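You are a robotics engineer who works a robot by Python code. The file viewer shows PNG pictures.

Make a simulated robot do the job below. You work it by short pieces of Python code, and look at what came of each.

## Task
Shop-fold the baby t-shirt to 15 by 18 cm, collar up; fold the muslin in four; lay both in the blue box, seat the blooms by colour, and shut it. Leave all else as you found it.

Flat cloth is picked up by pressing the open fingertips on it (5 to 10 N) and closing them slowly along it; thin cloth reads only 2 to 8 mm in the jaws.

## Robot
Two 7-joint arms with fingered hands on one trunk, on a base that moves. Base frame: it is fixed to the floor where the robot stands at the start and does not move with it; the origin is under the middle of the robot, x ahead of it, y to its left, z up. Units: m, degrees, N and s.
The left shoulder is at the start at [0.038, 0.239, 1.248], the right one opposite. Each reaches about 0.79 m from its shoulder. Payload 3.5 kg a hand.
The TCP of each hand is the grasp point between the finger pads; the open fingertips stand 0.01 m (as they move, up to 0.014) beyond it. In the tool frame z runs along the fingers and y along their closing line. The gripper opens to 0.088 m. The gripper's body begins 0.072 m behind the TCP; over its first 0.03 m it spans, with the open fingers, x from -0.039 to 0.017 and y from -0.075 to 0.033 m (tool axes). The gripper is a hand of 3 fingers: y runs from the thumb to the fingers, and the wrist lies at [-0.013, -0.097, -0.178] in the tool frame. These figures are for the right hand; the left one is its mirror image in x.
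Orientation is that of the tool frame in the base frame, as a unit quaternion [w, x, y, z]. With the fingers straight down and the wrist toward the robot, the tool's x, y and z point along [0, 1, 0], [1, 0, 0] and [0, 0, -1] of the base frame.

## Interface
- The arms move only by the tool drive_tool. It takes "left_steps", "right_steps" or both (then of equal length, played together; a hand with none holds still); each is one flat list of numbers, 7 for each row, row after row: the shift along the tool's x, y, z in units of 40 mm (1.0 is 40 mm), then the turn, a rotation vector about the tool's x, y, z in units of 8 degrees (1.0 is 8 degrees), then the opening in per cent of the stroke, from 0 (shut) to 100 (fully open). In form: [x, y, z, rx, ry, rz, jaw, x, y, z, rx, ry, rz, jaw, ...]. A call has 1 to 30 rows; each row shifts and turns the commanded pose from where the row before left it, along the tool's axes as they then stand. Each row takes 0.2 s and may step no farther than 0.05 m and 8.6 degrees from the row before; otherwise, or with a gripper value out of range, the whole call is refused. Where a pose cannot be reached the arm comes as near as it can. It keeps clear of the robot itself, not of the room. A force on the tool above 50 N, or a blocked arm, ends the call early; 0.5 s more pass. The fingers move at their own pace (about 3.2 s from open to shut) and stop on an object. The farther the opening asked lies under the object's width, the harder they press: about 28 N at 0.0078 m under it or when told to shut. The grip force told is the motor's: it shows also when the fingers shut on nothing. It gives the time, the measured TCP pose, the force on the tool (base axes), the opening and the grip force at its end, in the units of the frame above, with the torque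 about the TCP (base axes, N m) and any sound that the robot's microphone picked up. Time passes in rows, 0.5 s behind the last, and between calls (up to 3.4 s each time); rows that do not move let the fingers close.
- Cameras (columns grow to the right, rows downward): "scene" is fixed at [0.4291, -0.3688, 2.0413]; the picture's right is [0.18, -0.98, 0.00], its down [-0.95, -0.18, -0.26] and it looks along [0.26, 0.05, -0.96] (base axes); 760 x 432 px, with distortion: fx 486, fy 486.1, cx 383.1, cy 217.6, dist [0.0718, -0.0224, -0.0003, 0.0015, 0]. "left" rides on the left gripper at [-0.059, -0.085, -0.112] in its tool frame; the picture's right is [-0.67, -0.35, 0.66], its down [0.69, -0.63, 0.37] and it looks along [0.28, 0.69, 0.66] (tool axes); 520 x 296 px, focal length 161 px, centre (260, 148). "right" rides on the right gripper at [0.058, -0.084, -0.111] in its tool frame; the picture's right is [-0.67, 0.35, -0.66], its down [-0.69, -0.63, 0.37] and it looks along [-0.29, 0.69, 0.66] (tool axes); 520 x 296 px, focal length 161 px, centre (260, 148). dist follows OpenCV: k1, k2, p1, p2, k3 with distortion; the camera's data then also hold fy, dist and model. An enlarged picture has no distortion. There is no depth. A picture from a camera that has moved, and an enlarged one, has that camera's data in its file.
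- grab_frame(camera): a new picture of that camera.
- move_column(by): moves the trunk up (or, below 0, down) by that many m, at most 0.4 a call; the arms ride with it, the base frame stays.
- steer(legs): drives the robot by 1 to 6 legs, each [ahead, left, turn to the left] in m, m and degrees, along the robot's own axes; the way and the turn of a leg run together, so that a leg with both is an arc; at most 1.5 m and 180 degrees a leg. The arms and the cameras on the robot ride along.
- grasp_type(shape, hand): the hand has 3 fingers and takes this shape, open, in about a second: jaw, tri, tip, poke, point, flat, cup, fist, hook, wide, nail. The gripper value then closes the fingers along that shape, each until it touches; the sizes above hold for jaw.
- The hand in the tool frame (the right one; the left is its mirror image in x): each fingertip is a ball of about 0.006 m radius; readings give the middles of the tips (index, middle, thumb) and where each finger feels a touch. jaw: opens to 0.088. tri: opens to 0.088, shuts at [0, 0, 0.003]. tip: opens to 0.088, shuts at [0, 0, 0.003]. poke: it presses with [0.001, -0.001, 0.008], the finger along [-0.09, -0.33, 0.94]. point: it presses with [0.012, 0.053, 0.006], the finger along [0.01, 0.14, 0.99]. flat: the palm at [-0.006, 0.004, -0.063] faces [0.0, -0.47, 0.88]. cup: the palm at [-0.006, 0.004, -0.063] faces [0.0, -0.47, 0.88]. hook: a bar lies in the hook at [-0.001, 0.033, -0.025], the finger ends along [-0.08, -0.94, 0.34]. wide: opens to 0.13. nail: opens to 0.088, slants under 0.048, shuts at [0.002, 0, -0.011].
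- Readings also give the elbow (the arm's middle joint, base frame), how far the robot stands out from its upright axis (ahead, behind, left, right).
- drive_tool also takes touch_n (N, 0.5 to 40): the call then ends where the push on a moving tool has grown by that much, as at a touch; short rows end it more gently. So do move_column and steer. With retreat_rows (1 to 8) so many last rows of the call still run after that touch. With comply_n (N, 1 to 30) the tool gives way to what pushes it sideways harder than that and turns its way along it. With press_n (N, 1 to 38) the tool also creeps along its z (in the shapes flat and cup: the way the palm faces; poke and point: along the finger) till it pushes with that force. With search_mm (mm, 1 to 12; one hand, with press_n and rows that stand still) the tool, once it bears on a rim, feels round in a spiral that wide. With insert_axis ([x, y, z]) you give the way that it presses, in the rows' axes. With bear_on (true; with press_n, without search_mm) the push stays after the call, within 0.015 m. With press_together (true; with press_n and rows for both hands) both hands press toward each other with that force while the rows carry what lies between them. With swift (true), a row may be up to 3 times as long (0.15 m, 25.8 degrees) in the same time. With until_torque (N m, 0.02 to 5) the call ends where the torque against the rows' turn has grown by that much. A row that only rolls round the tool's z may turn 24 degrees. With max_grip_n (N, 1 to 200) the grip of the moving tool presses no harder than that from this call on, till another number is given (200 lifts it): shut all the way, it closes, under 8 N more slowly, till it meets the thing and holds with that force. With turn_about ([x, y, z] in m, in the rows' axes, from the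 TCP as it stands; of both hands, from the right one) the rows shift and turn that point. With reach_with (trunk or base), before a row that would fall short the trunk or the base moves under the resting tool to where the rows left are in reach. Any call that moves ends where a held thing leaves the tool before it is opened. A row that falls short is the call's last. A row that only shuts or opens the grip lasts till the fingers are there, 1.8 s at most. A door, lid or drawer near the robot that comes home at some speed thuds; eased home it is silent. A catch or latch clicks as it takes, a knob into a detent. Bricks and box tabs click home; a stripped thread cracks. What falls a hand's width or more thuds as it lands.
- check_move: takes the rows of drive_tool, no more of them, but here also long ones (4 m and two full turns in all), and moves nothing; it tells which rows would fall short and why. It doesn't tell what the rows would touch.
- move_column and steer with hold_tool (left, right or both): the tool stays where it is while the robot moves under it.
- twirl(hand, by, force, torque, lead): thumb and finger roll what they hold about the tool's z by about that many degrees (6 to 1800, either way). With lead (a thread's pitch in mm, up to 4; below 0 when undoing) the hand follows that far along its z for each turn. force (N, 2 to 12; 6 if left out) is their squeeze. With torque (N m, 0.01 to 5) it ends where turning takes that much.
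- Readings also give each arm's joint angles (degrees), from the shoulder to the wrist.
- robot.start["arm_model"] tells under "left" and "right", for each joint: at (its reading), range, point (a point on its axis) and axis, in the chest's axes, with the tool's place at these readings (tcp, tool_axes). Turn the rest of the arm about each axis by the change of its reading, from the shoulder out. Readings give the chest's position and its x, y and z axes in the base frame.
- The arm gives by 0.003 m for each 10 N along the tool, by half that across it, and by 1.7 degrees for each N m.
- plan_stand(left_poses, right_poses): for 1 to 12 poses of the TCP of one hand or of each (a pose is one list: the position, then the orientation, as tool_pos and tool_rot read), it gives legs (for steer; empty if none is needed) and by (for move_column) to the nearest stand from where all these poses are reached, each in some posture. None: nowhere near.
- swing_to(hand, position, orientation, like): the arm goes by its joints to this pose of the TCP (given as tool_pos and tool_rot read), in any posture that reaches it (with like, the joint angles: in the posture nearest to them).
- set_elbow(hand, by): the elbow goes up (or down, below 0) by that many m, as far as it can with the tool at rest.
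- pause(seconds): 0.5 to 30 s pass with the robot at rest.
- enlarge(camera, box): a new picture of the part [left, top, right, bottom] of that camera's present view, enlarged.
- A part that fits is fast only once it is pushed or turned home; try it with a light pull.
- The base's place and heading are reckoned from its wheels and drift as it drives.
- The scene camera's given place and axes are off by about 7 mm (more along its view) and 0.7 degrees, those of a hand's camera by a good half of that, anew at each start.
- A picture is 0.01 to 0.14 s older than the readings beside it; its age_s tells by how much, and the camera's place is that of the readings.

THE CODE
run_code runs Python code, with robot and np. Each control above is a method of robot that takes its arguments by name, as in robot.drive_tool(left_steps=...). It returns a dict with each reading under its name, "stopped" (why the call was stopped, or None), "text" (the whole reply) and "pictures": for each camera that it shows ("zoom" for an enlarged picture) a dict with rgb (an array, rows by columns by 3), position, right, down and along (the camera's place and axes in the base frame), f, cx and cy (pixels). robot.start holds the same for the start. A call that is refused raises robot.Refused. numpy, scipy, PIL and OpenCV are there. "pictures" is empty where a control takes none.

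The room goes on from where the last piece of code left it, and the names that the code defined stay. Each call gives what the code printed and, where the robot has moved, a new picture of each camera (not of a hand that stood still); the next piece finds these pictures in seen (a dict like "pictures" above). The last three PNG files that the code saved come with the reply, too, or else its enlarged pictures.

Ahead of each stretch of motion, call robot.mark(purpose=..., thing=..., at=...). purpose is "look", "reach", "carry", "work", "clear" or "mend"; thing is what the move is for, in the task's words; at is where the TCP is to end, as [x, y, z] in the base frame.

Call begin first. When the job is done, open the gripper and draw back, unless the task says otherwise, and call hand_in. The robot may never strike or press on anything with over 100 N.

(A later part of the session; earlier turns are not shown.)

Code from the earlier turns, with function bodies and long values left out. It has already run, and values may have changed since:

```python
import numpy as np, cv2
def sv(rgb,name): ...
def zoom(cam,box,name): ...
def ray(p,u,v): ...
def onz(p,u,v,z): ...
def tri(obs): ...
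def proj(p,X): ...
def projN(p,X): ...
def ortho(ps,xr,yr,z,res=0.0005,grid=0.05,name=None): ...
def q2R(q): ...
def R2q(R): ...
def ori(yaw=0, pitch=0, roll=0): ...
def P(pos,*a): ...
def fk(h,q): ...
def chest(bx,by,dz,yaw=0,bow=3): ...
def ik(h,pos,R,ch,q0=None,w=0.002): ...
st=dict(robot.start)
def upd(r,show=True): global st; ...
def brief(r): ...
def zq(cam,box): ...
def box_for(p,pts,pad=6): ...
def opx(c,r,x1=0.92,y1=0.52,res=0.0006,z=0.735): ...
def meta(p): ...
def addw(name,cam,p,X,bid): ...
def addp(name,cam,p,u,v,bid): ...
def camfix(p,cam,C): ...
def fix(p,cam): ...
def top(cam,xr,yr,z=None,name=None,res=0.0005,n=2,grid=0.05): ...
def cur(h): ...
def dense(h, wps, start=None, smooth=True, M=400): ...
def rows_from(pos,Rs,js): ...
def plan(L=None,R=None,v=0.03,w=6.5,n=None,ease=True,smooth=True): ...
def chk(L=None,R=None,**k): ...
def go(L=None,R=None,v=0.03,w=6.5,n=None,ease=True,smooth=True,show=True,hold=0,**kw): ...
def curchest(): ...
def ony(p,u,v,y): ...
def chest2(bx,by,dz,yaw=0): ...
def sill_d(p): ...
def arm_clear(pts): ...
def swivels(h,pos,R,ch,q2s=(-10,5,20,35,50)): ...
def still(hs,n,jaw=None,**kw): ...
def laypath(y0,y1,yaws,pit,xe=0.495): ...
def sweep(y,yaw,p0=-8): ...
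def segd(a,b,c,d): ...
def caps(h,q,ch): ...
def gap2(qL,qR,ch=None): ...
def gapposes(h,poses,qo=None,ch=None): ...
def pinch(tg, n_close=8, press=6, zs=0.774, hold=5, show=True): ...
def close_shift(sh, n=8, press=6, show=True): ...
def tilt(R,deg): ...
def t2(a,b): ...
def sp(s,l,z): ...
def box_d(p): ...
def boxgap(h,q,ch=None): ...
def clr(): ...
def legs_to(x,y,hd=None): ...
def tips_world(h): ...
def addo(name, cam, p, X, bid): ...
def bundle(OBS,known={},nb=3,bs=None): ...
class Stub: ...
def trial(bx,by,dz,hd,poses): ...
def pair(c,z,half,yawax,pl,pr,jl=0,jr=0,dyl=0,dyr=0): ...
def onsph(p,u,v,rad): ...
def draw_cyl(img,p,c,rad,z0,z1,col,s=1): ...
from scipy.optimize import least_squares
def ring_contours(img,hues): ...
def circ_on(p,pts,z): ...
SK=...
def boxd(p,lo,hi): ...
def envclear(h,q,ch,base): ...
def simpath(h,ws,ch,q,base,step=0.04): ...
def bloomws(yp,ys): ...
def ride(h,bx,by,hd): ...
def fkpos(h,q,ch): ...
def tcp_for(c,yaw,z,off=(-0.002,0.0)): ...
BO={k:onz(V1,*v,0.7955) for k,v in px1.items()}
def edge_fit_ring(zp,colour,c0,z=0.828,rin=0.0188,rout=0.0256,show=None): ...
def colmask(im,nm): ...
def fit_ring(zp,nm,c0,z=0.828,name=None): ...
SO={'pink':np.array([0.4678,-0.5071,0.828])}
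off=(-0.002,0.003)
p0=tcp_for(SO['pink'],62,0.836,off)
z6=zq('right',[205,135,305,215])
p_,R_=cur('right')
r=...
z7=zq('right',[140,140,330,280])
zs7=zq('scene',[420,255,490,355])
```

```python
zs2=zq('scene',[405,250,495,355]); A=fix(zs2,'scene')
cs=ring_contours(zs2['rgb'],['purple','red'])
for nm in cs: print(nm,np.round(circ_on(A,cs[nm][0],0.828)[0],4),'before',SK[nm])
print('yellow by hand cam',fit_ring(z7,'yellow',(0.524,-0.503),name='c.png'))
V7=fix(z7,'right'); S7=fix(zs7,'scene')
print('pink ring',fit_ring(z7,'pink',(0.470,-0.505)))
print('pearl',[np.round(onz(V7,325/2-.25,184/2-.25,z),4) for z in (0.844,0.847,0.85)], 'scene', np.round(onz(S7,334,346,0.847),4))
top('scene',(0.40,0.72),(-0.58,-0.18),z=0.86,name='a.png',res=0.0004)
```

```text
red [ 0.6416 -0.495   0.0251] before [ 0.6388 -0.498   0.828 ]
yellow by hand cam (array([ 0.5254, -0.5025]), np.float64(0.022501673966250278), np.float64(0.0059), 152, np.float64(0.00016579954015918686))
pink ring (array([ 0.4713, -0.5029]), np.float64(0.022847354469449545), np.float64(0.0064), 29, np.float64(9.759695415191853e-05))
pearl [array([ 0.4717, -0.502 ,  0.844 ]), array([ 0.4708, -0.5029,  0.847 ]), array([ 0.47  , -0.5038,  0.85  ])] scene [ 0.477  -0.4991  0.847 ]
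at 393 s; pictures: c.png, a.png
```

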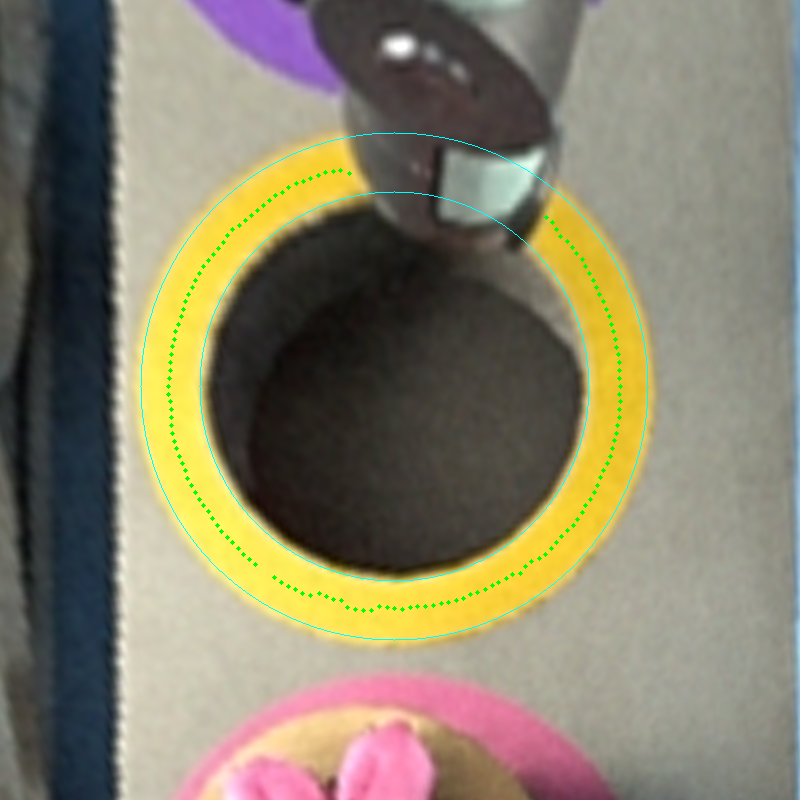

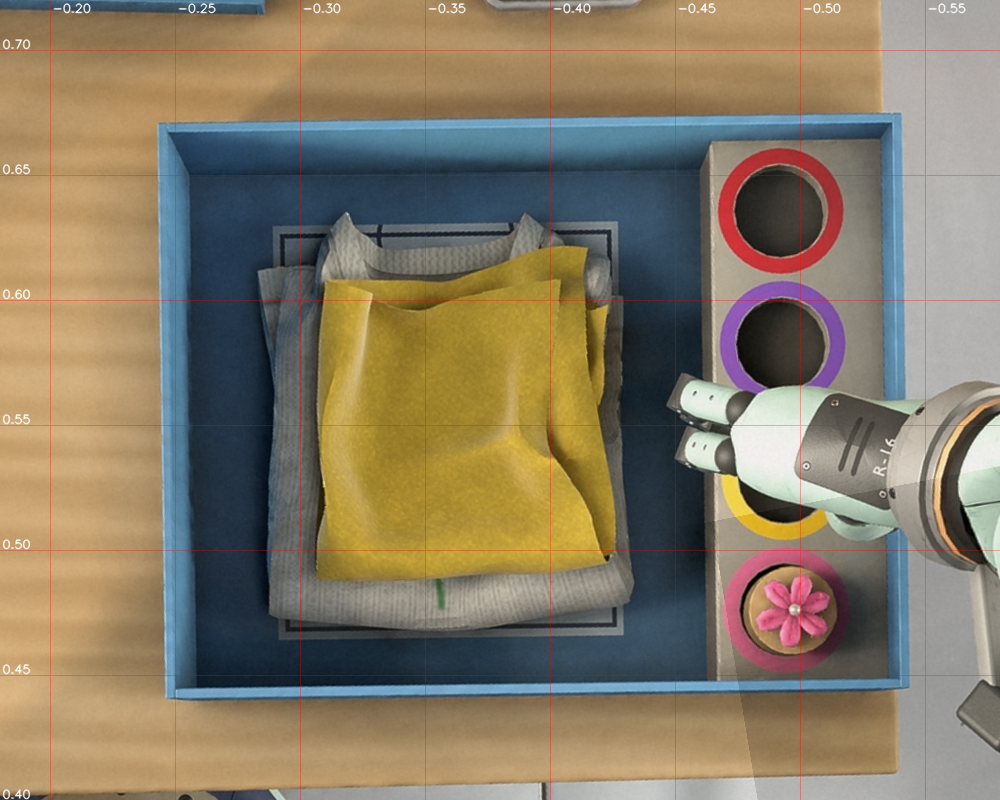

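```python
SO['yellow']=np.array([0.5254,-0.5025,0.828]); SO['purple']=np.array([0.580,-0.502,0.828]); SO['red']=np.array([0.6346,-0.5015,0.828])
c=BO['purple']; y1=78
R=[((0.68,-0.455,0.898),ori(70),55),((0.79,-0.427,0.872),ori(76),55),(tcp_for(c,y1,0.83),ori(y1),55),(tcp_for(c,y1,0.812),ori(y1),54)]
t=chk(None,R+[(tcp_for(c,y1,0.785),ori(y1),52)])['text']
print(simpath('right',[cur('right')]+[x[:2] for x in R]+[(tcp_for(c,y1,0.785),ori(y1))],curchest(),np.array(st['right_joint angles']),st['robot x, y, heading'][:2]))
if 'every row' in t:
    robot.mark(purpose='reach', thing='purple bloom', at=[float(c[0]),float(c[1]),0.785])
    r=go(R=R,v=0.03)
    print(clr())
    z8=zq('right',[205,130,325,230]); V8=fix(z8,'right'); i8=cv2.resize(z8['rgb'],None,fx=2,fy=2,interpolation=cv2.INTER_CUBIC)
    draw_cyl(i8,V8,c,0.018,0.788,0.788,(0,255,0),2); draw_cyl(i8,V8,c,0.0175,0.762,0.762,(0,255,255),2); sv(i8,'a.png')
```

```text
17 rows; every row is in reach
right fingertips at the last pose, as now bent (base frame): [[0.846, -0.387, 0.78], [0.861, -0.389, 0.781], [0.839, -0.446, 0.782]]
({'wall': 0.142, 'shelf': 0.053, 'body': 0.179, 'box': 0.07, 'err': 0.0}, [array([ -50.,   29.,   60.,  126.,  130., -100.,  -30.]), array([-27.,  55.,  46., 105., 126., -98., -24.]), array([   0.,   62.,   27.,   78.,  124., -102.,  -33.]), array([  19.,   59.,   18.,   55.,  117., -104.,  -46.]), array([  20.,   57.,   18.,   52.,  115., -103.,  -49.]), array([  22.,   55.,   17.,   48.,  113., -100.,  -54.])])
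t 397.7 stopped: None
  left [0.3357, 0.2718, 0.9304] F [-0.7, 0.3, 0.3] gap 0.0372 grip 0.1 elb [-0.038, 0.359, 1.1471] q [10.3, 90.9, -11.5, 137.9, 88.9, -54.9, 29.3]
  right [0.8446, -0.4169, 0.8114] F [2.3, 1.0, 1.1] gap 0.0471 grip 0.1 elb [0.549, -0.494, 1.005] q [18.1, 58.6, 15.9, 54.3, 117.4, -100.6, -48.5]
   left_fingertips : [[-0.005, 0.0256, 0.0035], [0.0092, 0.0251, 0.0036], [-0.0003, -0.0262, 0.0029]]
   right_fingertips : [[0.0047, 0.0287, 0.0038], [-0.01, 0.03, 0.0022], [-0.0002, -0.0304, 0.0014]]
   right joints allow a turn about the tool's z of : [210.0, -30.0]
   trunk travel left (down, up) : [-0.228, 0.226]
   robot x, y, heading : [0.1676, -0.1475, 32.7]
   chest position : [0.1812, -0.1417, 1.1523]
   stops so far : 1
  clearance sill/window [0.281 0.25 ] box R [0.092, 0.092, 0.131, 0.125, 0.15, 0.091] arms 0.37
None
at 398 s; pictures: scene, right, a.png
```

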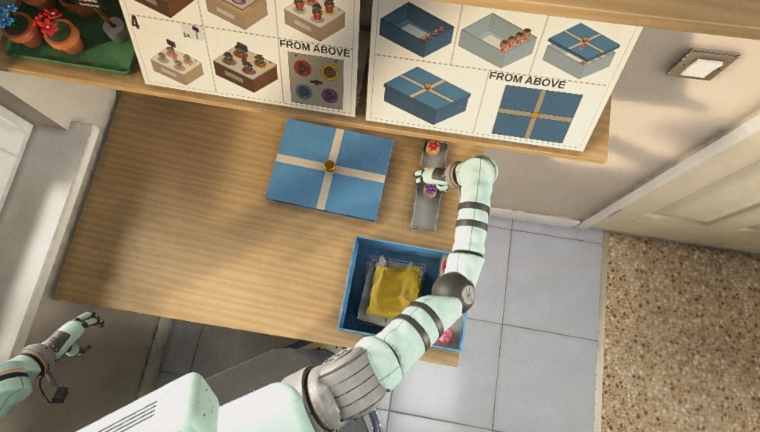

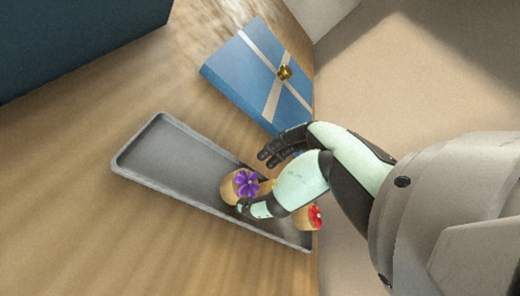

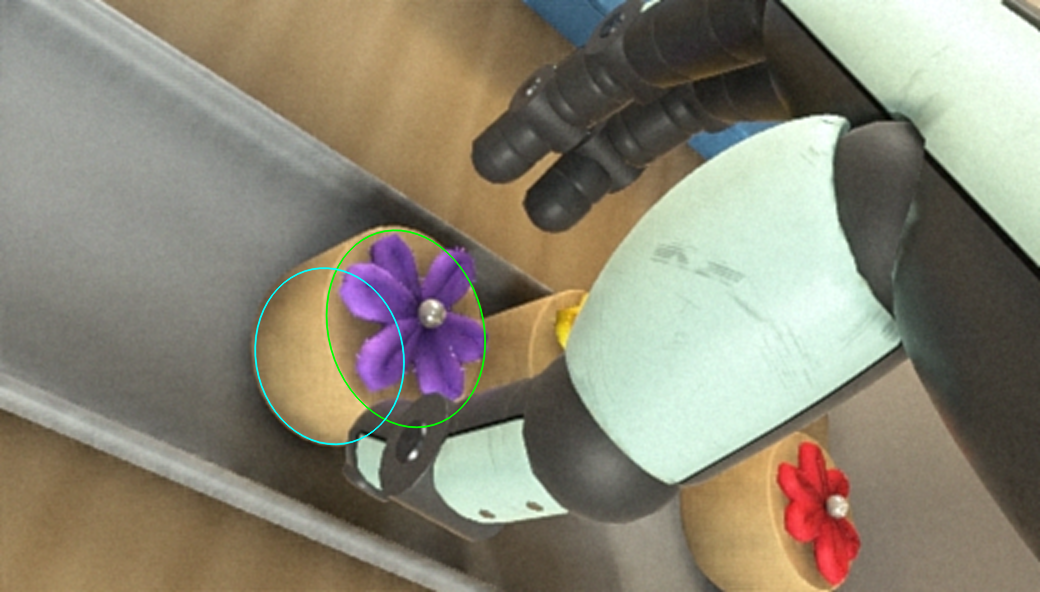

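```python
def grasp_bloom(c,yaw):
    go(R=[(tcp_for(c,yaw,0.7862,(-0.002,0.0015)),ori(yaw),52)],v=0.009,show=False)
    r=still(['right'],3,jaw=20,max_grip_n=12)
    print({k:r[k] for k in r if 'touch' in k})
    return r
r=grasp_bloom(BO['purple']+[-0.0003,0.0005,0],78); zg=st['right_tool_pos'][2]
ok=r.get('right_touch') and all(t is not None for t in r['right_touch']) and 0.028<r['right_finger_gap']<0.036
if ok:
    p_,_=cur('right'); s_=SO['purple']; y2=66
    R=[((p_[0]-0.001,p_[1],0.825),ori(78),20),((0.80,-0.428,0.878),ori(76),20),((0.70,-0.462,0.902),ori(70),20),((0.62,-0.495,0.898),ori(y2),20),(tcp_for(s_,y2,0.885,off),ori(y2),20)]
    if 'every row' in chk(None,R+[(tcp_for(s_,y2,0.837,off),ori(y2),20)])['text']:
        robot.mark(purpose='carry', thing='purple bloom', at=[float(s_[0]),float(s_[1]),0.838])
        r=go(R=R,v=0.028,hold=1)
        z5=zq('right',[195,140,305,220]); print(fit_ring(z5,'purple',s_[:2],name='a.png'))
        sv(cv2.resize(z5['rgb'],None,fx=2,fy=2,interpolation=cv2.INTER_CUBIC),'b.png')
```

```text
t 400.4 stopped: None
  left [0.3357, 0.2718, 0.9304] F [-0.7, 0.5, 0.1] gap 0.0372 grip 0.0 elb [-0.038, 0.359, 1.1471] q [10.3, 90.9, -11.5, 137.9, 88.9, -54.9, 29.3]
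  right [0.8457, -0.4176, 0.7862] F [-0.1, 2.3, 0.3] gap 0.0306 grip 12.1 elb [0.553, -0.483, 0.998] q [20.0, 56.5, 15.3, 49.4, 114.9, -98.9, -53.4]
   left_mean force : [-0.7, 0.45, 0.18]
   left_fingertips : [[-0.005, 0.0256, 0.0035], [0.0092, 0.0251, 0.0036], [-0.0003, -0.0262, 0.0029]]
   right_mean force : [-0.07, 2.36, 0.3]
   right_fingertips : [[0.005, 0.0208, 0.0032], [-0.0092, 0.0213, 0.0037], [0.0, -0.0208, 0.0023]]
   right_touch : [[0.0041, 0.0182, 0.0031], [-0.008, 0.017, 0.0026], [-0.0004, -0.0171, 0.0022]]
   right joints allow a turn about the tool's z of : [210.0, -20.0]
   trunk travel left (down, up) : [-0.228, 0.226]
   robot x, y, heading : [0.1676, -0.1475, 32.7]
   chest position : [0.1812, -0.1417, 1.1523]
   stops so far : 1
{'right_touch': [[0.0041, 0.0182, 0.0031], [-0.008, 0.017, 0.0026], [-0.0004, -0.0171, 0.0022]]}
17 rows; every row is in reach
right fingertips at the last pose, as now bent (base frame): [[0.58, -0.483, 0.832], [0.594, -0.488, 0.832], [0.568, -0.523, 0.833]]
t 404.4 stopped: None
  left [0.3351, 0.2719, 0.9303] F [-0.2, -0.5, -1.1] gap 0.0372 grip 0.1 elb [-0.038, 0.359, 1.146] q [10.6, 90.8, -11.7, 137.7, 89.1, -55.0, 29.2]
  right [0.5762, -0.5043, 0.8833] F [4.1, 4.5, 0.7] gap 0.0296 grip 12.6 elb [0.264, -0.592, 1.021] q [-44.0, 38.1, 56.5, 116.7, 128.5, -99.4, -30.6]
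   left_fingertips : [[-0.005, 0.0256, 0.0035], [0.0092, 0.0251, 0.0036], [-0.0003, -0.0262, 0.0029]]
   right_fingertips : [[0.005, 0.0208, 0.0032], [-0.0093, 0.0208, 0.0034], [0.0, -0.0208, 0.0023]]
   right_touch : [[0.0037, 0.0184, 0.0033], [-0.0077, 0.0175, 0.0032], [-0.0003, -0.017, 0.0023]]
   right joints allow a turn about the tool's z of : [80.0, -210.0]
   trunk travel left (down, up) : [-0.228, 0.226]
   robot x, y, heading : [0.1676, -0.1475, 32.7]
   chest position : [0.1798, -0.1422, 1.1521]
   stops so far : 1
(array([ 0.5809, -0.5027]), np.float64(0.02258139544688165), np.float64(0.006500000000000001), 115, np.float64(9.055502181987195e-05))
at 404 s; pictures: scene, right, a.png, b.png
```

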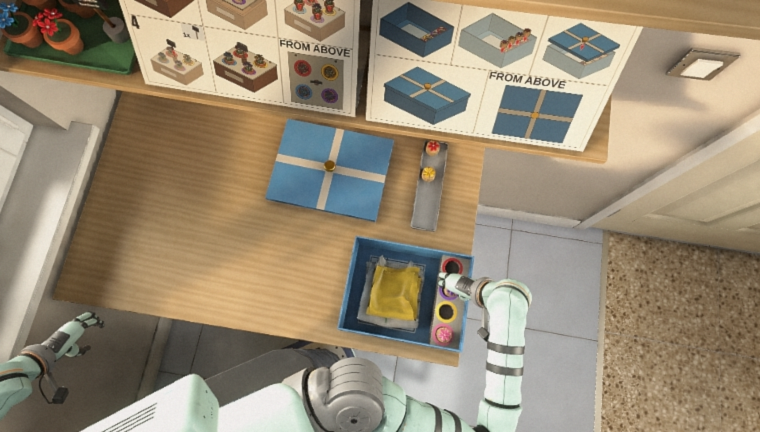

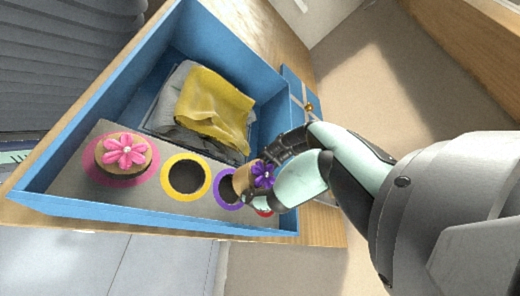

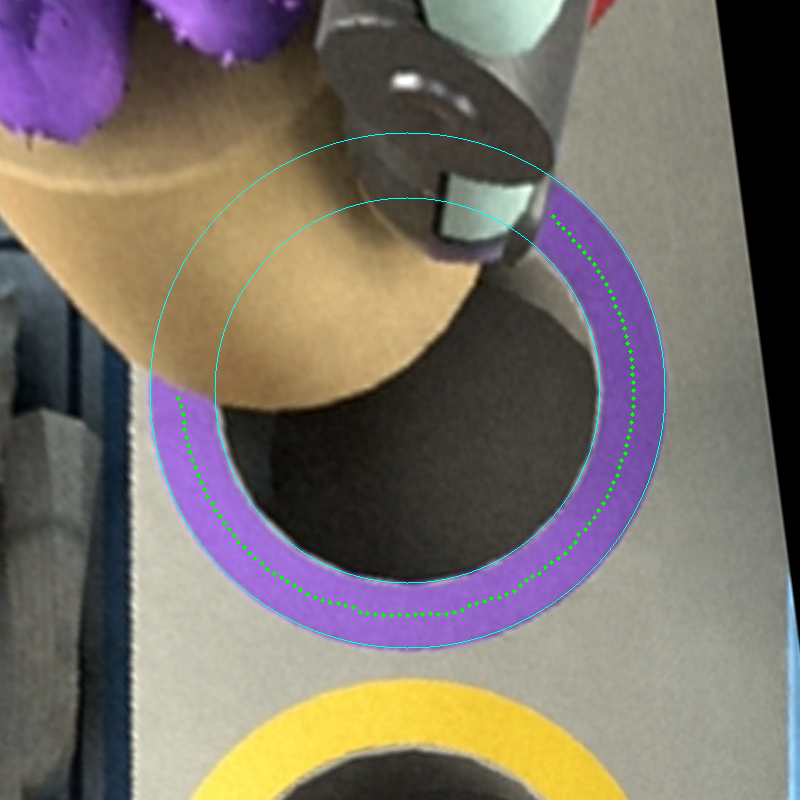

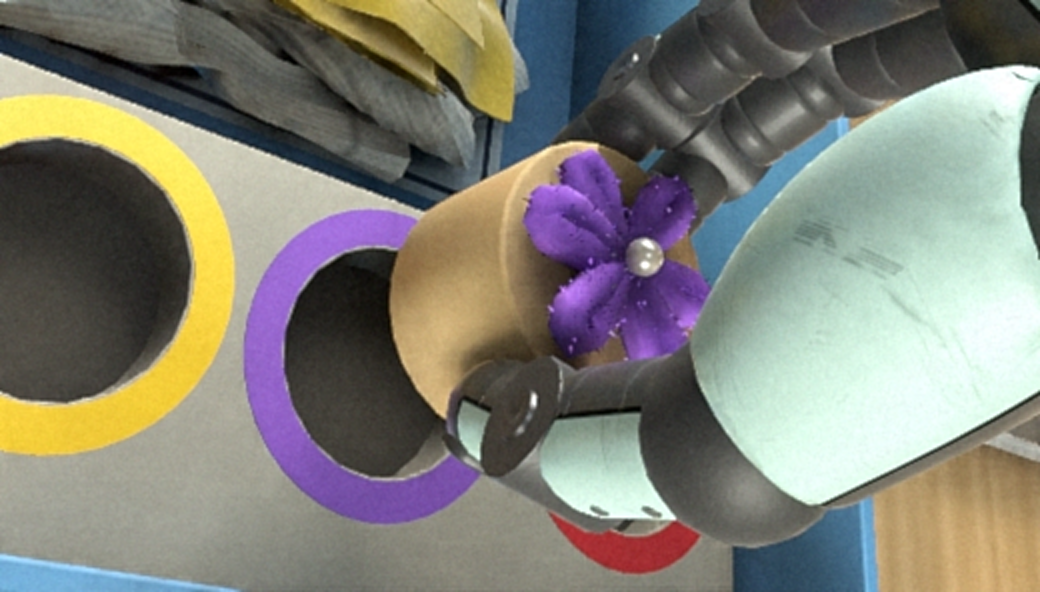

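```python
def bloom_off(zp,px,zg):
    V=fix(zp,'right'); p_,R_=cur('right'); X=onz(V,px[0]/2-0.25,px[1]/2-0.25,p_[2]+0.7951-zg); o=R_.inv().apply(X-p_)[:2]+[0.0006,-0.0009]
    tp=np.array(st['right_fingertips'])[:,:2]; s=least_squares(lambda x: np.hypot(*(tp-x).T)-0.0215,[0,0]).x
    print('offset cam',o,'tips',s); return o
def seat(s_,yaw,o,zg):
    zf=0.8374+(zg-0.7855)
    go(R=[(tcp_for(s_,yaw,0.872,o),ori(yaw),20),(tcp_for(s_,yaw,0.857,o),ori(yaw),20)],v=0.01,show=False)
    r=go(R=[(tcp_for(s_,yaw,zf-0.0022,o),ori(yaw),20)],v=0.0035,ease=False,touch_n=7)
    print('expected floor at TCP z',round(zf,4),{k:r[k] for k in r if 'touch' in k or 'stopped' in k}); return r
o=bloom_off(z5,(645,257),zg); SO['purple']=np.array([0.5809,-0.5027,0.828])
robot.mark(purpose='work', thing='purple bloom', at=[0.581,-0.503,0.838])
r=seat(SO['purple'],66,o,zg)
z6=zq('right',[185,135,305,225]); sv(cv2.resize(z6['rgb'],None,fx=2,fy=2,interpolation=cv2.INTER_CUBIC),'a.png')
```

```text
offset cam [-0.0015  0.0021] tips [-0.0022  0.0005]
t 407.4 stopped: None
  left [0.3347, 0.2723, 0.9302] F [-0.4, 0.2, -0.9] gap 0.0372 grip 0.1 elb [-0.038, 0.359, 1.147] q [10.5, 90.9, -11.5, 137.8, 89.2, -54.9, 29.2]
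  right [0.5787, -0.5039, 0.8378] F [2.1, 1.3, 5.3] gap 0.0296 grip 12.4 elb [0.265, -0.574, 0.989] q [-39.1, 33.8, 52.0, 112.7, 122.5, -99.4, -34.9]
   left_fingertips : [[-0.005, 0.0256, 0.0035], [0.0092, 0.0251, 0.0036], [-0.0003, -0.0262, 0.0029]]
   right_fingertips : [[0.005, 0.0208, 0.0032], [-0.0093, 0.0208, 0.0034], [0.0, -0.0208, 0.0023]]
   right_touch : [[0.0042, 0.0179, 0.004], [-0.0081, 0.017, 0.003], [0.0003, -0.0173, 0.0018]]
   right joints allow a turn about the tool's z of : [290.0, -210.0]
   trunk travel left (down, up) : [-0.228, 0.226]
   robot x, y, heading : [0.1676, -0.1475, 32.7]
   chest position : [0.1795, -0.1416, 1.1515]
   stops so far : 1
expected floor at TCP z 0.8381 {'stopped': None, 'right_touch': [[0.0042, 0.0179, 0.004], [-0.0081, 0.017, 0.003], [0.0003, -0.0173, 0.0018]]}
at 407 s; pictures: scene, right, a.png
```

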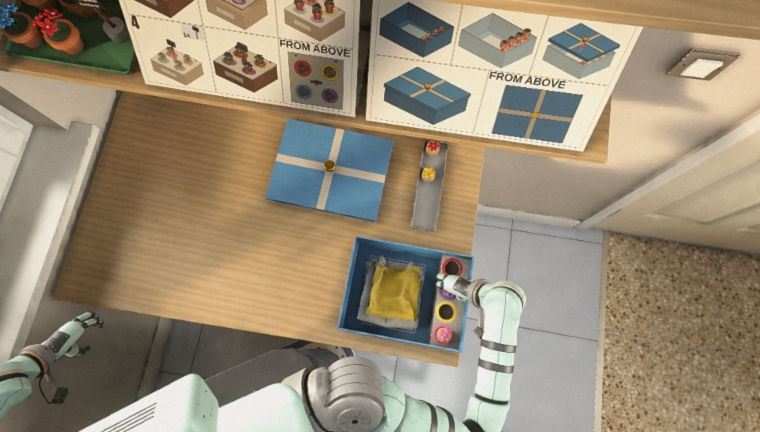

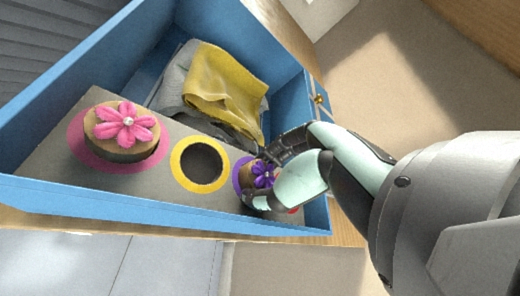

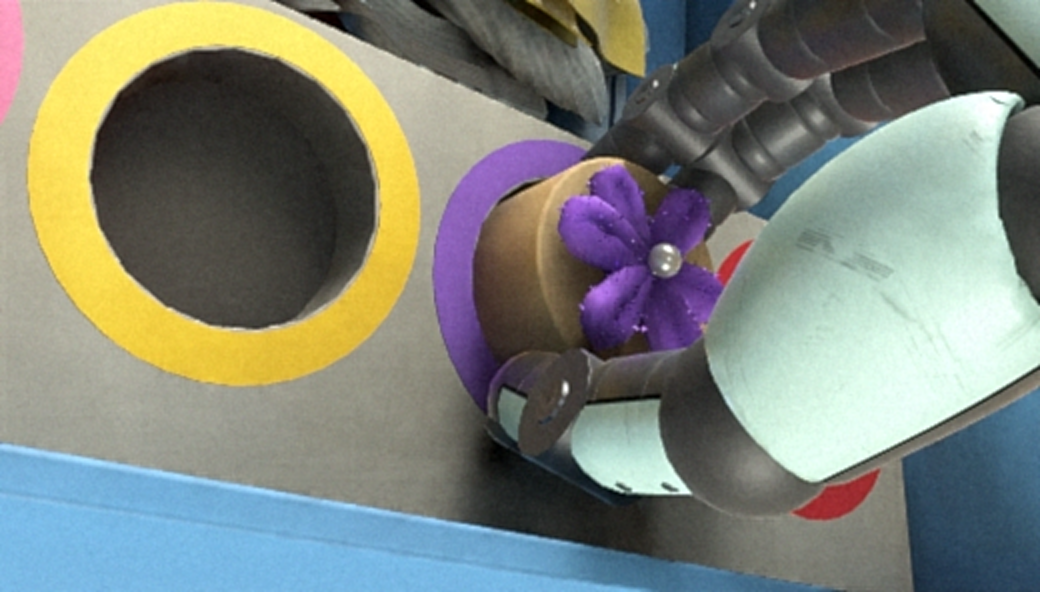

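```python
robot.mark(purpose='clear', thing='purple bloom', at=[0.579,-0.504,0.88])
r=still(['right'],2,jaw=47); p_,_=cur('right')
c=BO['yellow']; y1=32
R=[((p_[0],p_[1],0.862),ori(66),48),((p_[0]+0.015,p_[1]+0.006,0.888),ori(65),52),((0.70,-0.46,0.898),ori(55),55),((0.83,-0.42,0.87),ori(38),55),(tcp_for(c,y1,0.83),ori(y1),55),(tcp_for(c,y1,0.812),ori(y1),54)]
t=chk(None,R+[(tcp_for(c,y1,0.785),ori(y1),52)])['text']
sp_=simpath('right',[cur('right')]+[x[:2] for x in R]+[(tcp_for(c,y1,0.785),ori(y1))],curchest(),np.array(st['right_joint angles']),st['robot x, y, heading'][:2]); print(sp_)
if 'every row' in t and r['right_finger_gap']>0.039 and sp_[0]['shelf']>0.02 and sp_[0]['box']>0.015:
    robot.mark(purpose='reach', thing='yellow bloom', at=[float(c[0]),float(c[1]),0.786])
    r=go(R=R,v=0.026)
    print(clr())
    z8=zq('right',[205,130,325,230]); V8=fix(z8,'right'); i8=cv2.resize(z8['rgb'],None,fx=2,fy=2,interpolation=cv2.INTER_CUBIC)
    draw_cyl(i8,V8,c,0.018,0.788,0.788,(0,255,0),2); draw_cyl(i8,V8,c,0.0175,0.762,0.762,(0,255,255),2); sv(i8,'a.png')
```

```text
t 408.8 stopped: None
  left [0.3348, 0.2722, 0.9302] F [-0.3, 0.2, -0.9] gap 0.0372 grip 0.0 elb [-0.038, 0.359, 1.147] q [10.5, 90.9, -11.5, 137.8, 89.2, -54.9, 29.2]
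  right [0.5785, -0.5039, 0.8374] F [1.7, 1.8, 3.9] gap 0.0426 grip 0.0 elb [0.265, -0.574, 0.989] q [-39.2, 33.7, 52.0, 112.8, 122.5, -99.4, -34.9]
   left_mean force : [-0.31, 0.04, -0.89]
   left_fingertips : [[-0.005, 0.0256, 0.0035], [0.0092, 0.0251, 0.0036], [-0.0003, -0.0262, 0.0029]]
   right_mean force : [1.69, 1.54, 4.61]
   right_fingertips : [[0.0035, 0.029, 0.004], [-0.0097, 0.0255, 0.0029], [0.001, -0.028, 0.0019]]
   right_touch : [None, [-0.0066, 0.0245, 0.0102], [0.0024, -0.0323, 0.0102]]
   right joints allow a turn about the tool's z of : [290.0, -210.0]
   trunk travel left (down, up) : [-0.228, 0.226]
   robot x, y, heading : [0.1676, -0.1475, 32.7]
   chest position : [0.1796, -0.1417, 1.1515]
   stops so far : 1
19 rows; every row is in reach
right fingertips at the last pose, as now bent (base frame): [[0.917, -0.385, 0.782], [0.921, -0.398, 0.782], [0.871, -0.419, 0.783]]
({'wall': 0.112, 'shelf': 0.063, 'body': 0.187, 'box': 0.046, 'err': 0.0}, [array([-39.,  34.,  52., 112., 122., -99., -35.]), array([ -41.,   36.,   54.,  114.,  125., -100.,  -32.]), array([-41.,  41.,  56., 115., 127., -99., -28.]), array([-27.,  53.,  46., 107., 115., -91., -13.]), array([ -1.,  58.,  27.,  87.,  94., -81.,   0.]), array([ 15.,  55.,  18.,  70.,  84., -76.,  -4.]), array([ 15.,  53.,  18.,  68.,  83., -73.,  -6.]), array([ 16.,  51.,  17.,  64.,  81., -70., -11.])])
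t 413.4 stopped: None
  left [0.3357, 0.2719, 0.9304] F [0.3, -0.3, -0.4] gap 0.0372 grip 0.1 elb [-0.038, 0.359, 1.148] q [10.2, 91.1, -11.3, 137.9, 89.1, -54.8, 29.3]
  right [0.8942, -0.4041, 0.8119] F [3.1, 1.8, -0.2] gap 0.0476 grip 0.0 elb [0.53, -0.497, 0.984] q [13.6, 55.0, 16.2, 69.4, 83.5, -71.4, -5.1]
   left_fingertips : [[-0.005, 0.0256, 0.0035], [0.0092, 0.0251, 0.0036], [-0.0003, -0.0262, 0.0029]]
   right_fingertips : [[0.0049, 0.0294, 0.0027], [-0.0086, 0.03, 0.0031], [-0.0005, -0.0303, 0.0035]]
   right joints allow a turn about the tool's z of : [140.0, -40.0]
   trunk travel left (down, up) : [-0.228, 0.226]
   robot x, y, heading : [0.1676, -0.1475, 32.7]
   chest position : [0.1814, -0.1415, 1.1517]
   stops so far : 1
  clearance sill/window [0.281 0.25 ] box R [0.071, 0.076, 0.136, 0.162, 0.199, 0.108] arms 0.371
None
at 413 s; pictures: scene, right, a.png
```

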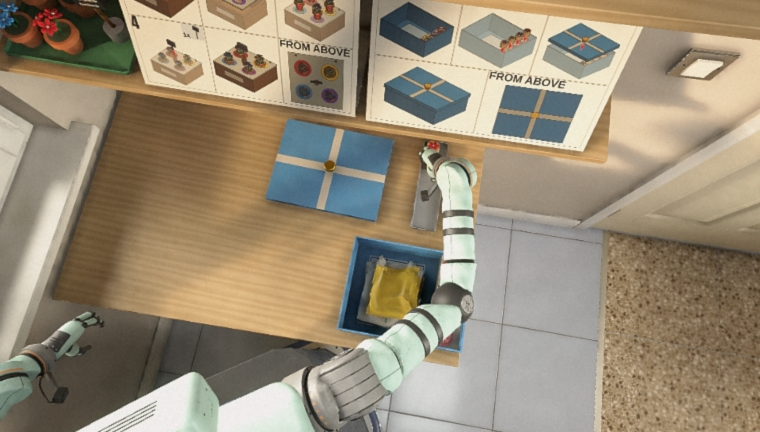

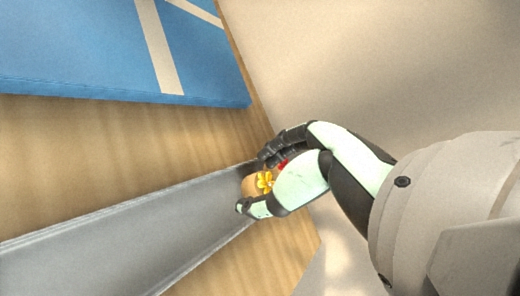

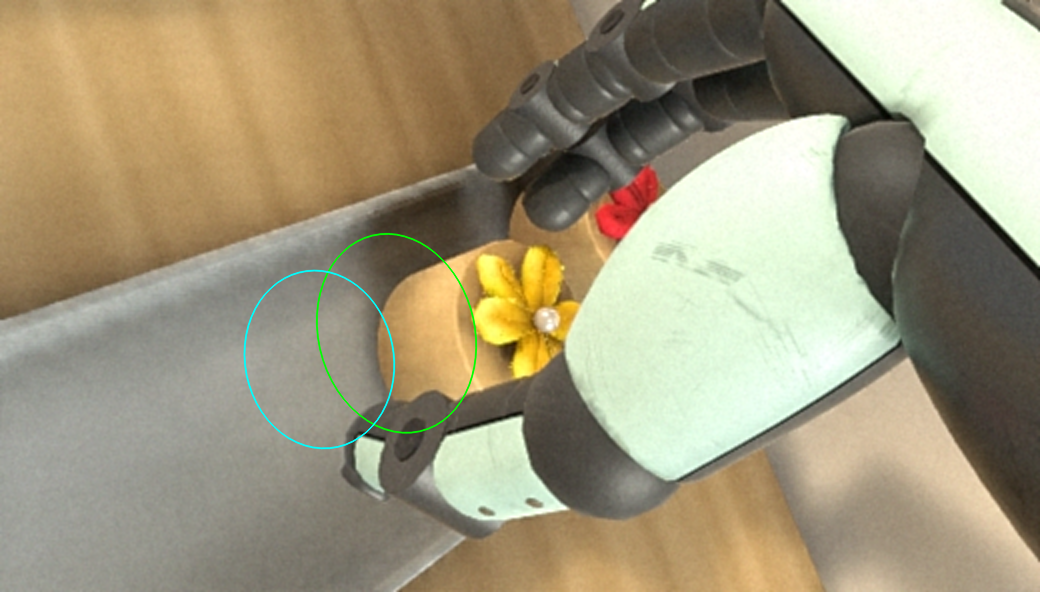

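```python
print(r['text'])
print({k:np.round(V8[k],4) for k in ('position','along','right','down')}, V8['f'],V8['cx'],V8['cy'])
top('right',(0.74,1.04),(-0.50,-0.24),z=0.77,name='a.png',res=0.0004,grid=0.02)
top('scene',(0.70,1.04),(-0.56,-0.24),z=0.79,name='b.png',res=0.0004,grid=0.02)
z9=zq('right',[205,130,325,230]); V9=fix(z9,'right'); i9=cv2.resize(z9['rgb'],None,fx=2,fy=2,interpolation=cv2.INTER_CUBIC)
draw_cyl(i9,V9,c,0.018,0.788,0.788,(0,255,0),2); sv(i9,'c.png'); print(onz(V9,546/2,319/2,0.7955))
```

```text
time_s: 413.4
left_tool_pos: [0.3357, 0.2719, 0.9304]
left_tool_rot: [-0.002, 0.754, 0.657, 0.001]
left_contact_force: [0.3, -0.3, -0.4]
left_ft_torque: [0.14, -0.05, -0.13]
left_finger_gap: 0.0372
left_grasp_force: 0.1
left_shape: jaw
left_fingertips: [[-0.005, 0.0256, 0.0035], [0.0092, 0.0251, 0.0036], [-0.0003, -0.0262, 0.0029]]
left_joint angles: [10.2, 91.1, -11.3, 137.9, 89.1, -54.8, 29.3]
left_elbow: [-0.038, 0.359, 1.148]
right_tool_pos: [0.8942, -0.4041, 0.8119]
right_tool_rot: [0.005, 0.484, 0.875, -0.002]
right_contact_force: [3.1, 1.8, -0.2]
right_ft_torque: [-0.23, 0.48, 0.08]
right_finger_gap: 0.0476
right_grasp_force: 0.0
right_shape: jaw
right_fingertips: [[0.0049, 0.0294, 0.0027], [-0.0086, 0.03, 0.0031], [-0.0005, -0.0303, 0.0035]]
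right_joint angles: [13.6, 55.0, 16.2, 69.4, 83.5, -71.4, -5.1]
right_elbow: [0.53, -0.497, 0.984]
right joints allow a turn about the tool's z of: [140.0, -40.0]
trunk travel left (down, up): [-0.228, 0.226]
robot x, y, heading: [0.1676, -0.1475, 32.7]
stands out: [0.53, 0.26, 0.6, 0.67]
chest position: [0.1814, -0.1415, 1.1517]
chest axes: [[0.834, 0.5343, -0.1376], [-0.5394, 0.842, 0.0005], [0.1161, 0.0738, 0.9905]]
stops so far: 1
{'position': array([ 0.7821, -0.3975,  0.9277]), 'along': array([ 0.7434,  0.1281, -0.6565]), 'right': array([ 0.6496, -0.3726,  0.6628]), 'down': array([-0.1598, -0.9192, -0.3601])} 476.2 245.2 53.3
[ 0.9233 -0.4162  0.7955]
at 413 s; pictures: a.png, b.png, c.png
```

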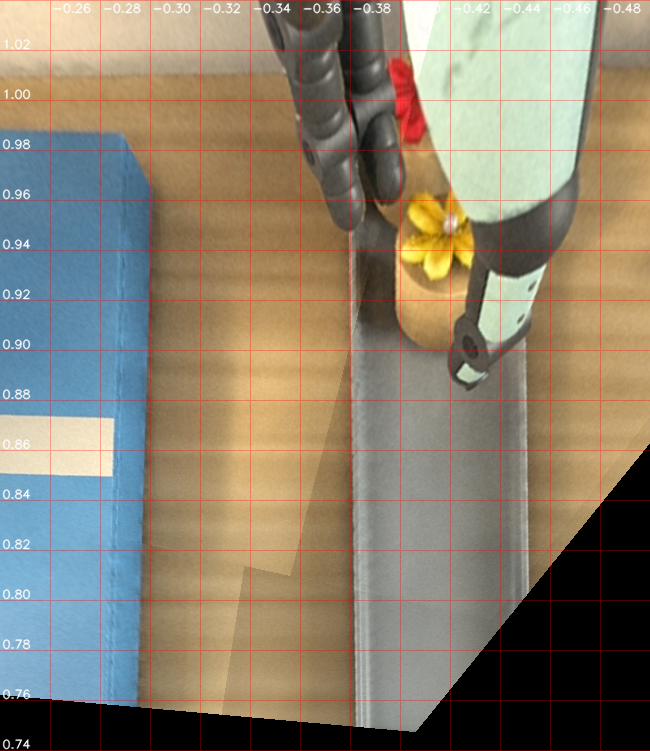

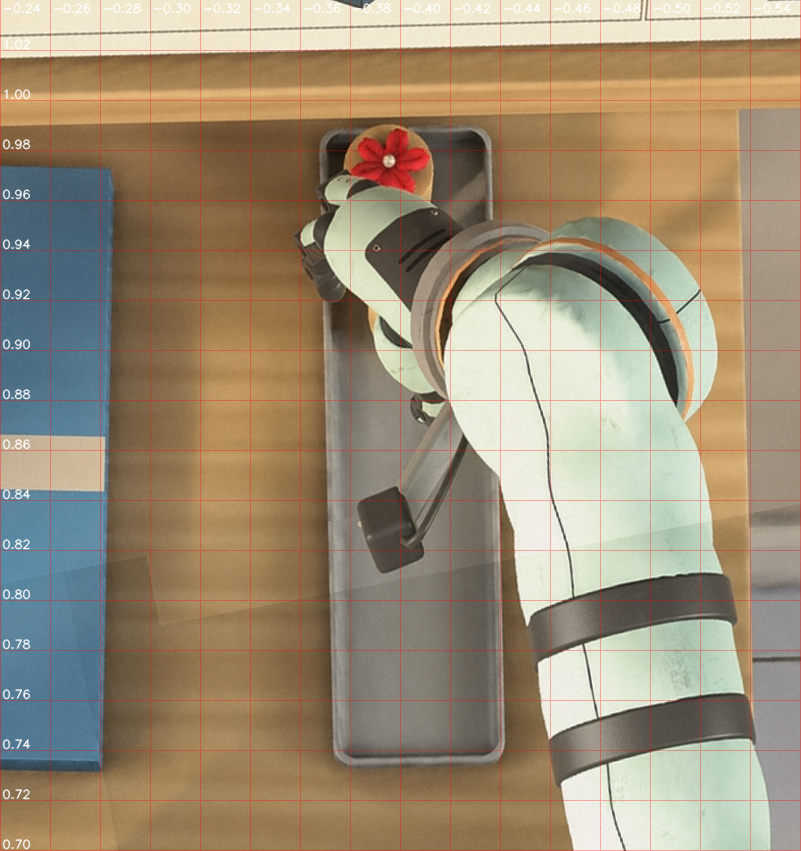

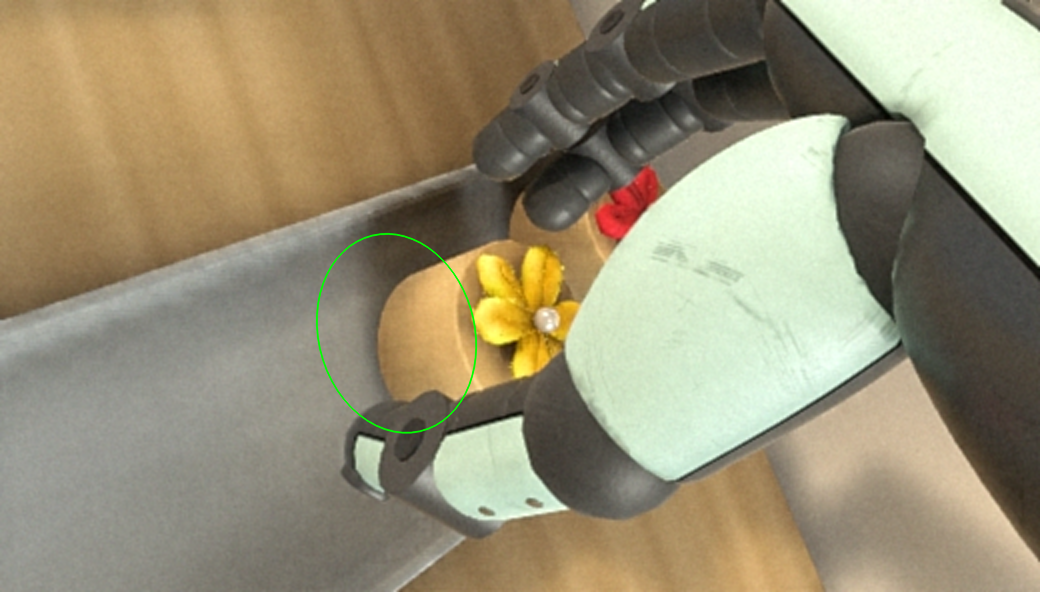

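```python
c=np.array([0.9233,-0.4162,0.7955]); BO['yellow']=c; y1=-42
R=[((0.905,-0.409,0.822),ori(5),54),((0.918,-0.414,0.822),ori(-30),54),(tcp_for(c,y1,0.812,(-0.002,0.0015)),ori(y1),54)]
s_=SO['yellow']
R2=[(tcp_for(c,y1,0.786,(-0.002,0.0015)),ori(y1),52),(tcp_for(c,y1,0.825,(-0.002,0.0015)),ori(y1),20),((0.85,-0.425,0.87),ori(-15),20),((0.72,-0.46,0.902),ori(25),20),((0.58,-0.495,0.90),ori(58),20),(tcp_for(s_,64,0.885),ori(64),20),(tcp_for(s_,64,0.838),ori(64),20)]
t=chk(None,R+R2)['text']
sp_=simpath('right',[cur('right')]+[x[:2] for x in R+R2],curchest(),np.array(st['right_joint angles']),st['robot x, y, heading'][:2],step=0.015); print(sp_)
if 'every row' in t and sp_[0]['shelf']>0.02 and sp_[0]['box']>0.015:
    robot.mark(purpose='mend', thing='yellow bloom', at=[float(c[0]),float(c[1]),0.786])
    r=go(R=R,v=0.015)
    print(clr())
    z8=zq('right',[205,130,325,230]); V8=fix(z8,'right'); i8=cv2.resize(z8['rgb'],None,fx=2,fy=2,interpolation=cv2.INTER_CUBIC)
    draw_cyl(i8,V8,c,0.018,0.788,0.788,(0,255,0),2); draw_cyl(i8,V8,c,0.0175,0.762,0.762,(0,255,255),2); draw_cyl(i8,V8,BO['red'],0.018,0.788,0.788,(0,255,0),2); sv(i8,'a.png')
```

```text
44 rows; every row is in reach
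right fingertips at the last pose, as now bent (base frame): [[0.532, -0.473, 0.835], [0.545, -0.479, 0.835], [0.511, -0.529, 0.835]]
({'wall': 0.081, 'shelf': 0.067, 'body': 0.133, 'box': 0.028, 'err': 0.0}, [array([ 14.,  55.,  16.,  68.,  83., -71.,  -6.]), array([ 14.,  52.,  16.,  76.,  61., -74.,  32.]), array([ 24.,  45.,  17.,  73.,  38., -92.,  73.]), array([ 29.,  42.,  16.,  68.,  31., -96.,  84.]), array([ 28.,  42.,  14.,  64.,  29., -91.,  84.]), array([ 29.,  42.,  17.,  69.,  32., -99.,  85.]), array([   9.,   45.,   27.,   98.,   55., -101.,   63.]), array([-18.,  43.,  49., 116.,  92., -97.,  21.]), array([ -37.,   33.,   62.,  121.,  126., -108.,  -15.]), array([ -43.,   25.,   63.,  124.,  131., -112.,  -25.]), array([ -38.,   19.,   60.,  121.,  124., -114.,  -30.])])
t 416.6 stopped: None
  left [0.3358, 0.2722, 0.9302] F [0.4, -0.2, -0.6] gap 0.0372 grip 0.2 elb [-0.0391, 0.359, 1.148] q [10.2, 91.0, -11.4, 137.9, 88.9, -54.8, 29.4]
  right [0.9235, -0.4132, 0.8113] F [-0.2, 1.2, 0.6] gap 0.0476 grip 0.0 elb [0.562, -0.423, 0.961] q [27.3, 44.5, 13.4, 68.7, 34.8, -96.4, 87.1]
   left_fingertips : [[-0.005, 0.0256, 0.0035], [0.0092, 0.0251, 0.0036], [-0.0003, -0.0262, 0.0029]]
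   right_fingertips : [[0.0049, 0.0294, 0.0027], [-0.0086, 0.03, 0.0031], [-0.0005, -0.0303, 0.0035]]
   right joints allow a turn about the tool's z of : [50.0, -100.0]
   trunk travel left (down, up) : [-0.228, 0.226]
   robot x, y, heading : [0.1676, -0.1475, 32.7]
   chest position : [0.1815, -0.141, 1.1522]
   stops so far : 1
  clearance sill/window [0.28 0.25] box R [0.048, 0.053, 0.155, 0.182, 0.229, 0.197] arms 0.37
None
at 417 s; pictures: scene, right, a.png
```

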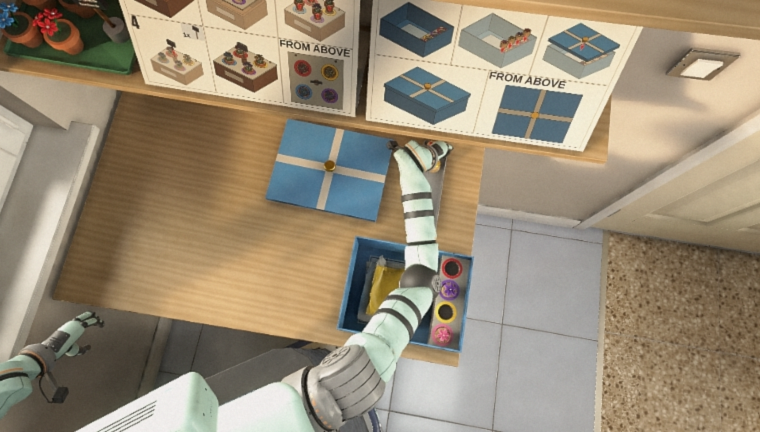

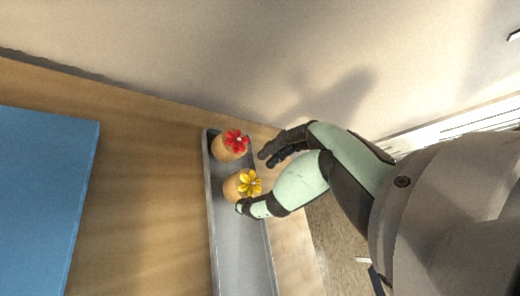

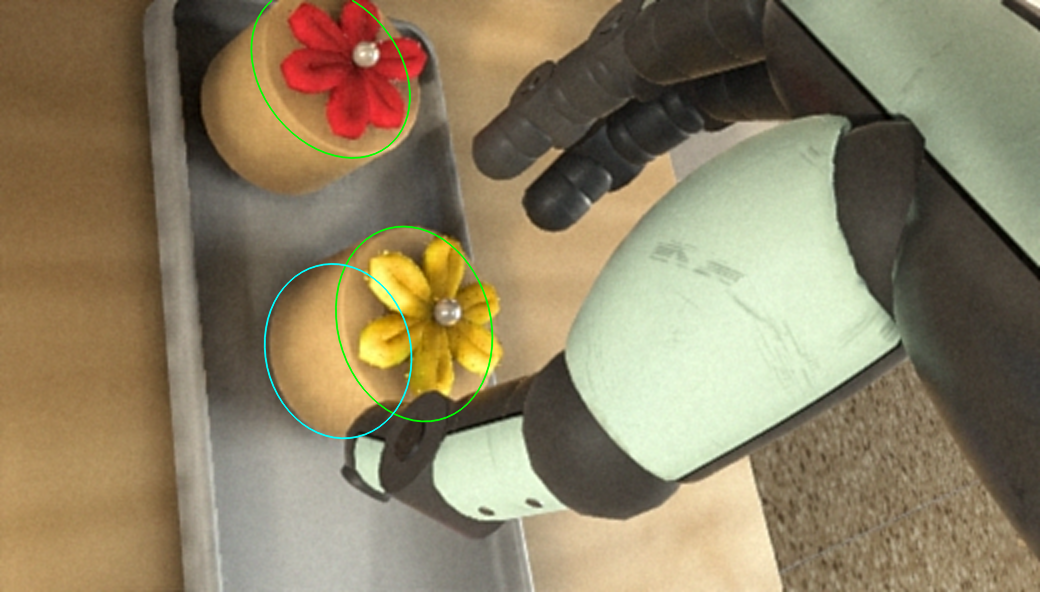

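```python
c=onz(V8,448/2-.25,312/2-.25,0.7951); cr_=onz(V8,366/2-.25,54/2-.25,0.7951); print(c,cr_); BO['red2']=cr_
robot.mark(purpose='reach', thing='yellow bloom', at=[float(c[0]),float(c[1]),0.786])
r=grasp_bloom(c,-42); zg=st['right_tool_pos'][2]
ok=r.get('right_touch') and all(t is not None for t in r['right_touch']) and 0.028<r['right_finger_gap']<0.036
if ok:
    p_,_=cur('right'); s_=SO['yellow']; y2=64
    R=[((p_[0]-0.002,p_[1],0.825),ori(-41),20),((0.85,-0.425,0.872),ori(-15),20),((0.72,-0.46,0.902),ori(25),20),((0.59,-0.494,0.902),ori(56),20),(tcp_for(s_,y2,0.885,(-0.002,0.002)),ori(y2),20)]
    if 'every row' in chk(None,R+[(tcp_for(s_,y2,0.837,off),ori(y2),20)])['text']:
        robot.mark(purpose='carry', thing='yellow bloom', at=[float(s_[0]),float(s_[1]),0.838])
        r=go(R=R,v=0.028,hold=1)
        z5=zq('right',[195,140,305,220]); print(fit_ring(z5,'yellow',s_[:2],name='a.png'))
        sv(cv2.resize(z5['rgb'],None,fx=2,fy=2,interpolation=cv2.INTER_CUBIC),'b.png')
```

```text
[ 0.9231 -0.4176  0.7951] [ 0.9733 -0.408   0.7951]
t 419.8 stopped: None
  left [0.3356, 0.272, 0.9303] F [0.3, -0.2, -0.4] gap 0.0372 grip 0.1 elb [-0.0391, 0.359, 1.148] q [10.2, 91.0, -11.4, 137.9, 88.9, -54.8, 29.3]
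  right [0.9226, -0.4155, 0.7866] F [0.9, 3.0, 1.7] gap 0.0322 grip 9.7 elb [0.56, -0.421, 0.958] q [27.1, 43.8, 11.5, 65.1, 32.2, -91.6, 86.4]
   left_mean force : [0.31, -0.28, -0.49]
   left_fingertips : [[-0.005, 0.0256, 0.0035], [0.0092, 0.0251, 0.0036], [-0.0003, -0.0262, 0.0029]]
   right_mean force : [0.88, 3.02, 1.64]
   right_fingertips : [[0.0054, 0.0207, 0.0027], [-0.0091, 0.0224, 0.0024], [-0.0004, -0.0213, 0.0025]]
   right_touch : [[0.0044, 0.018, 0.0031], [-0.0078, 0.0186, 0.0029], [-0.0003, -0.0173, 0.0023]]
   right joints allow a turn about the tool's z of : [50.0, -90.0]
   trunk travel left (down, up) : [-0.228, 0.226]
   robot x, y, heading : [0.1676, -0.1475, 32.7]
   chest position : [0.1813, -0.1412, 1.1522]
   stops so far : 1
{'right_touch': [[0.0044, 0.018, 0.0031], [-0.0078, 0.0186, 0.0029], [-0.0003, -0.0173, 0.0023]]}
29 rows; every row is in reach
right fingertips at the last pose, as now bent (base frame): [[0.526, -0.482, 0.833], [0.54, -0.488, 0.833], [0.513, -0.522, 0.834]]
t 426.5 stopped: None
  left [0.3348, 0.2719, 0.9303] F [0.2, 0.2, -1.1] gap 0.0372 grip 0.0 elb [-0.038, 0.359, 1.147] q [10.5, 91.1, -11.3, 137.8, 89.3, -54.9, 29.2]
  right [0.5227, -0.5028, 0.8836] F [-0.2, 1.5, 0.3] gap 0.0307 grip 12.3 elb [0.212, -0.559, 0.997] q [-45.3, 25.6, 62.4, 124.7, 130.4, -107.7, -27.1]
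   left_fingertips : [[-0.005, 0.0256, 0.0035], [0.0092, 0.0251, 0.0036], [-0.0003, -0.0262, 0.0029]]
   right_fingertips : [[0.0052, 0.0209, 0.0037], [-0.0098, 0.0222, 0.0023], [-0.0007, -0.0202, 0.0024]]
   right_touch : [[0.0037, 0.0173, 0.0025], [-0.0082, 0.0177, 0.0033], [0.0005, -0.0162, 0.0027]]
   right joints allow a turn about the tool's z of : [50.0, -190.0]
   trunk travel left (down, up) : [-0.228, 0.226]
   robot x, y, heading : [0.1676, -0.1475, 32.7]
   chest position : [0.1798, -0.142, 1.151]
   stops so far : 1
(array([ 0.5247, -0.5012]), np.float64(0.022562683726793046), np.float64(0.0061), 125, np.float64(7.348681802009214e-05))
at 426 s; pictures: scene, right, a.png, b.png
```

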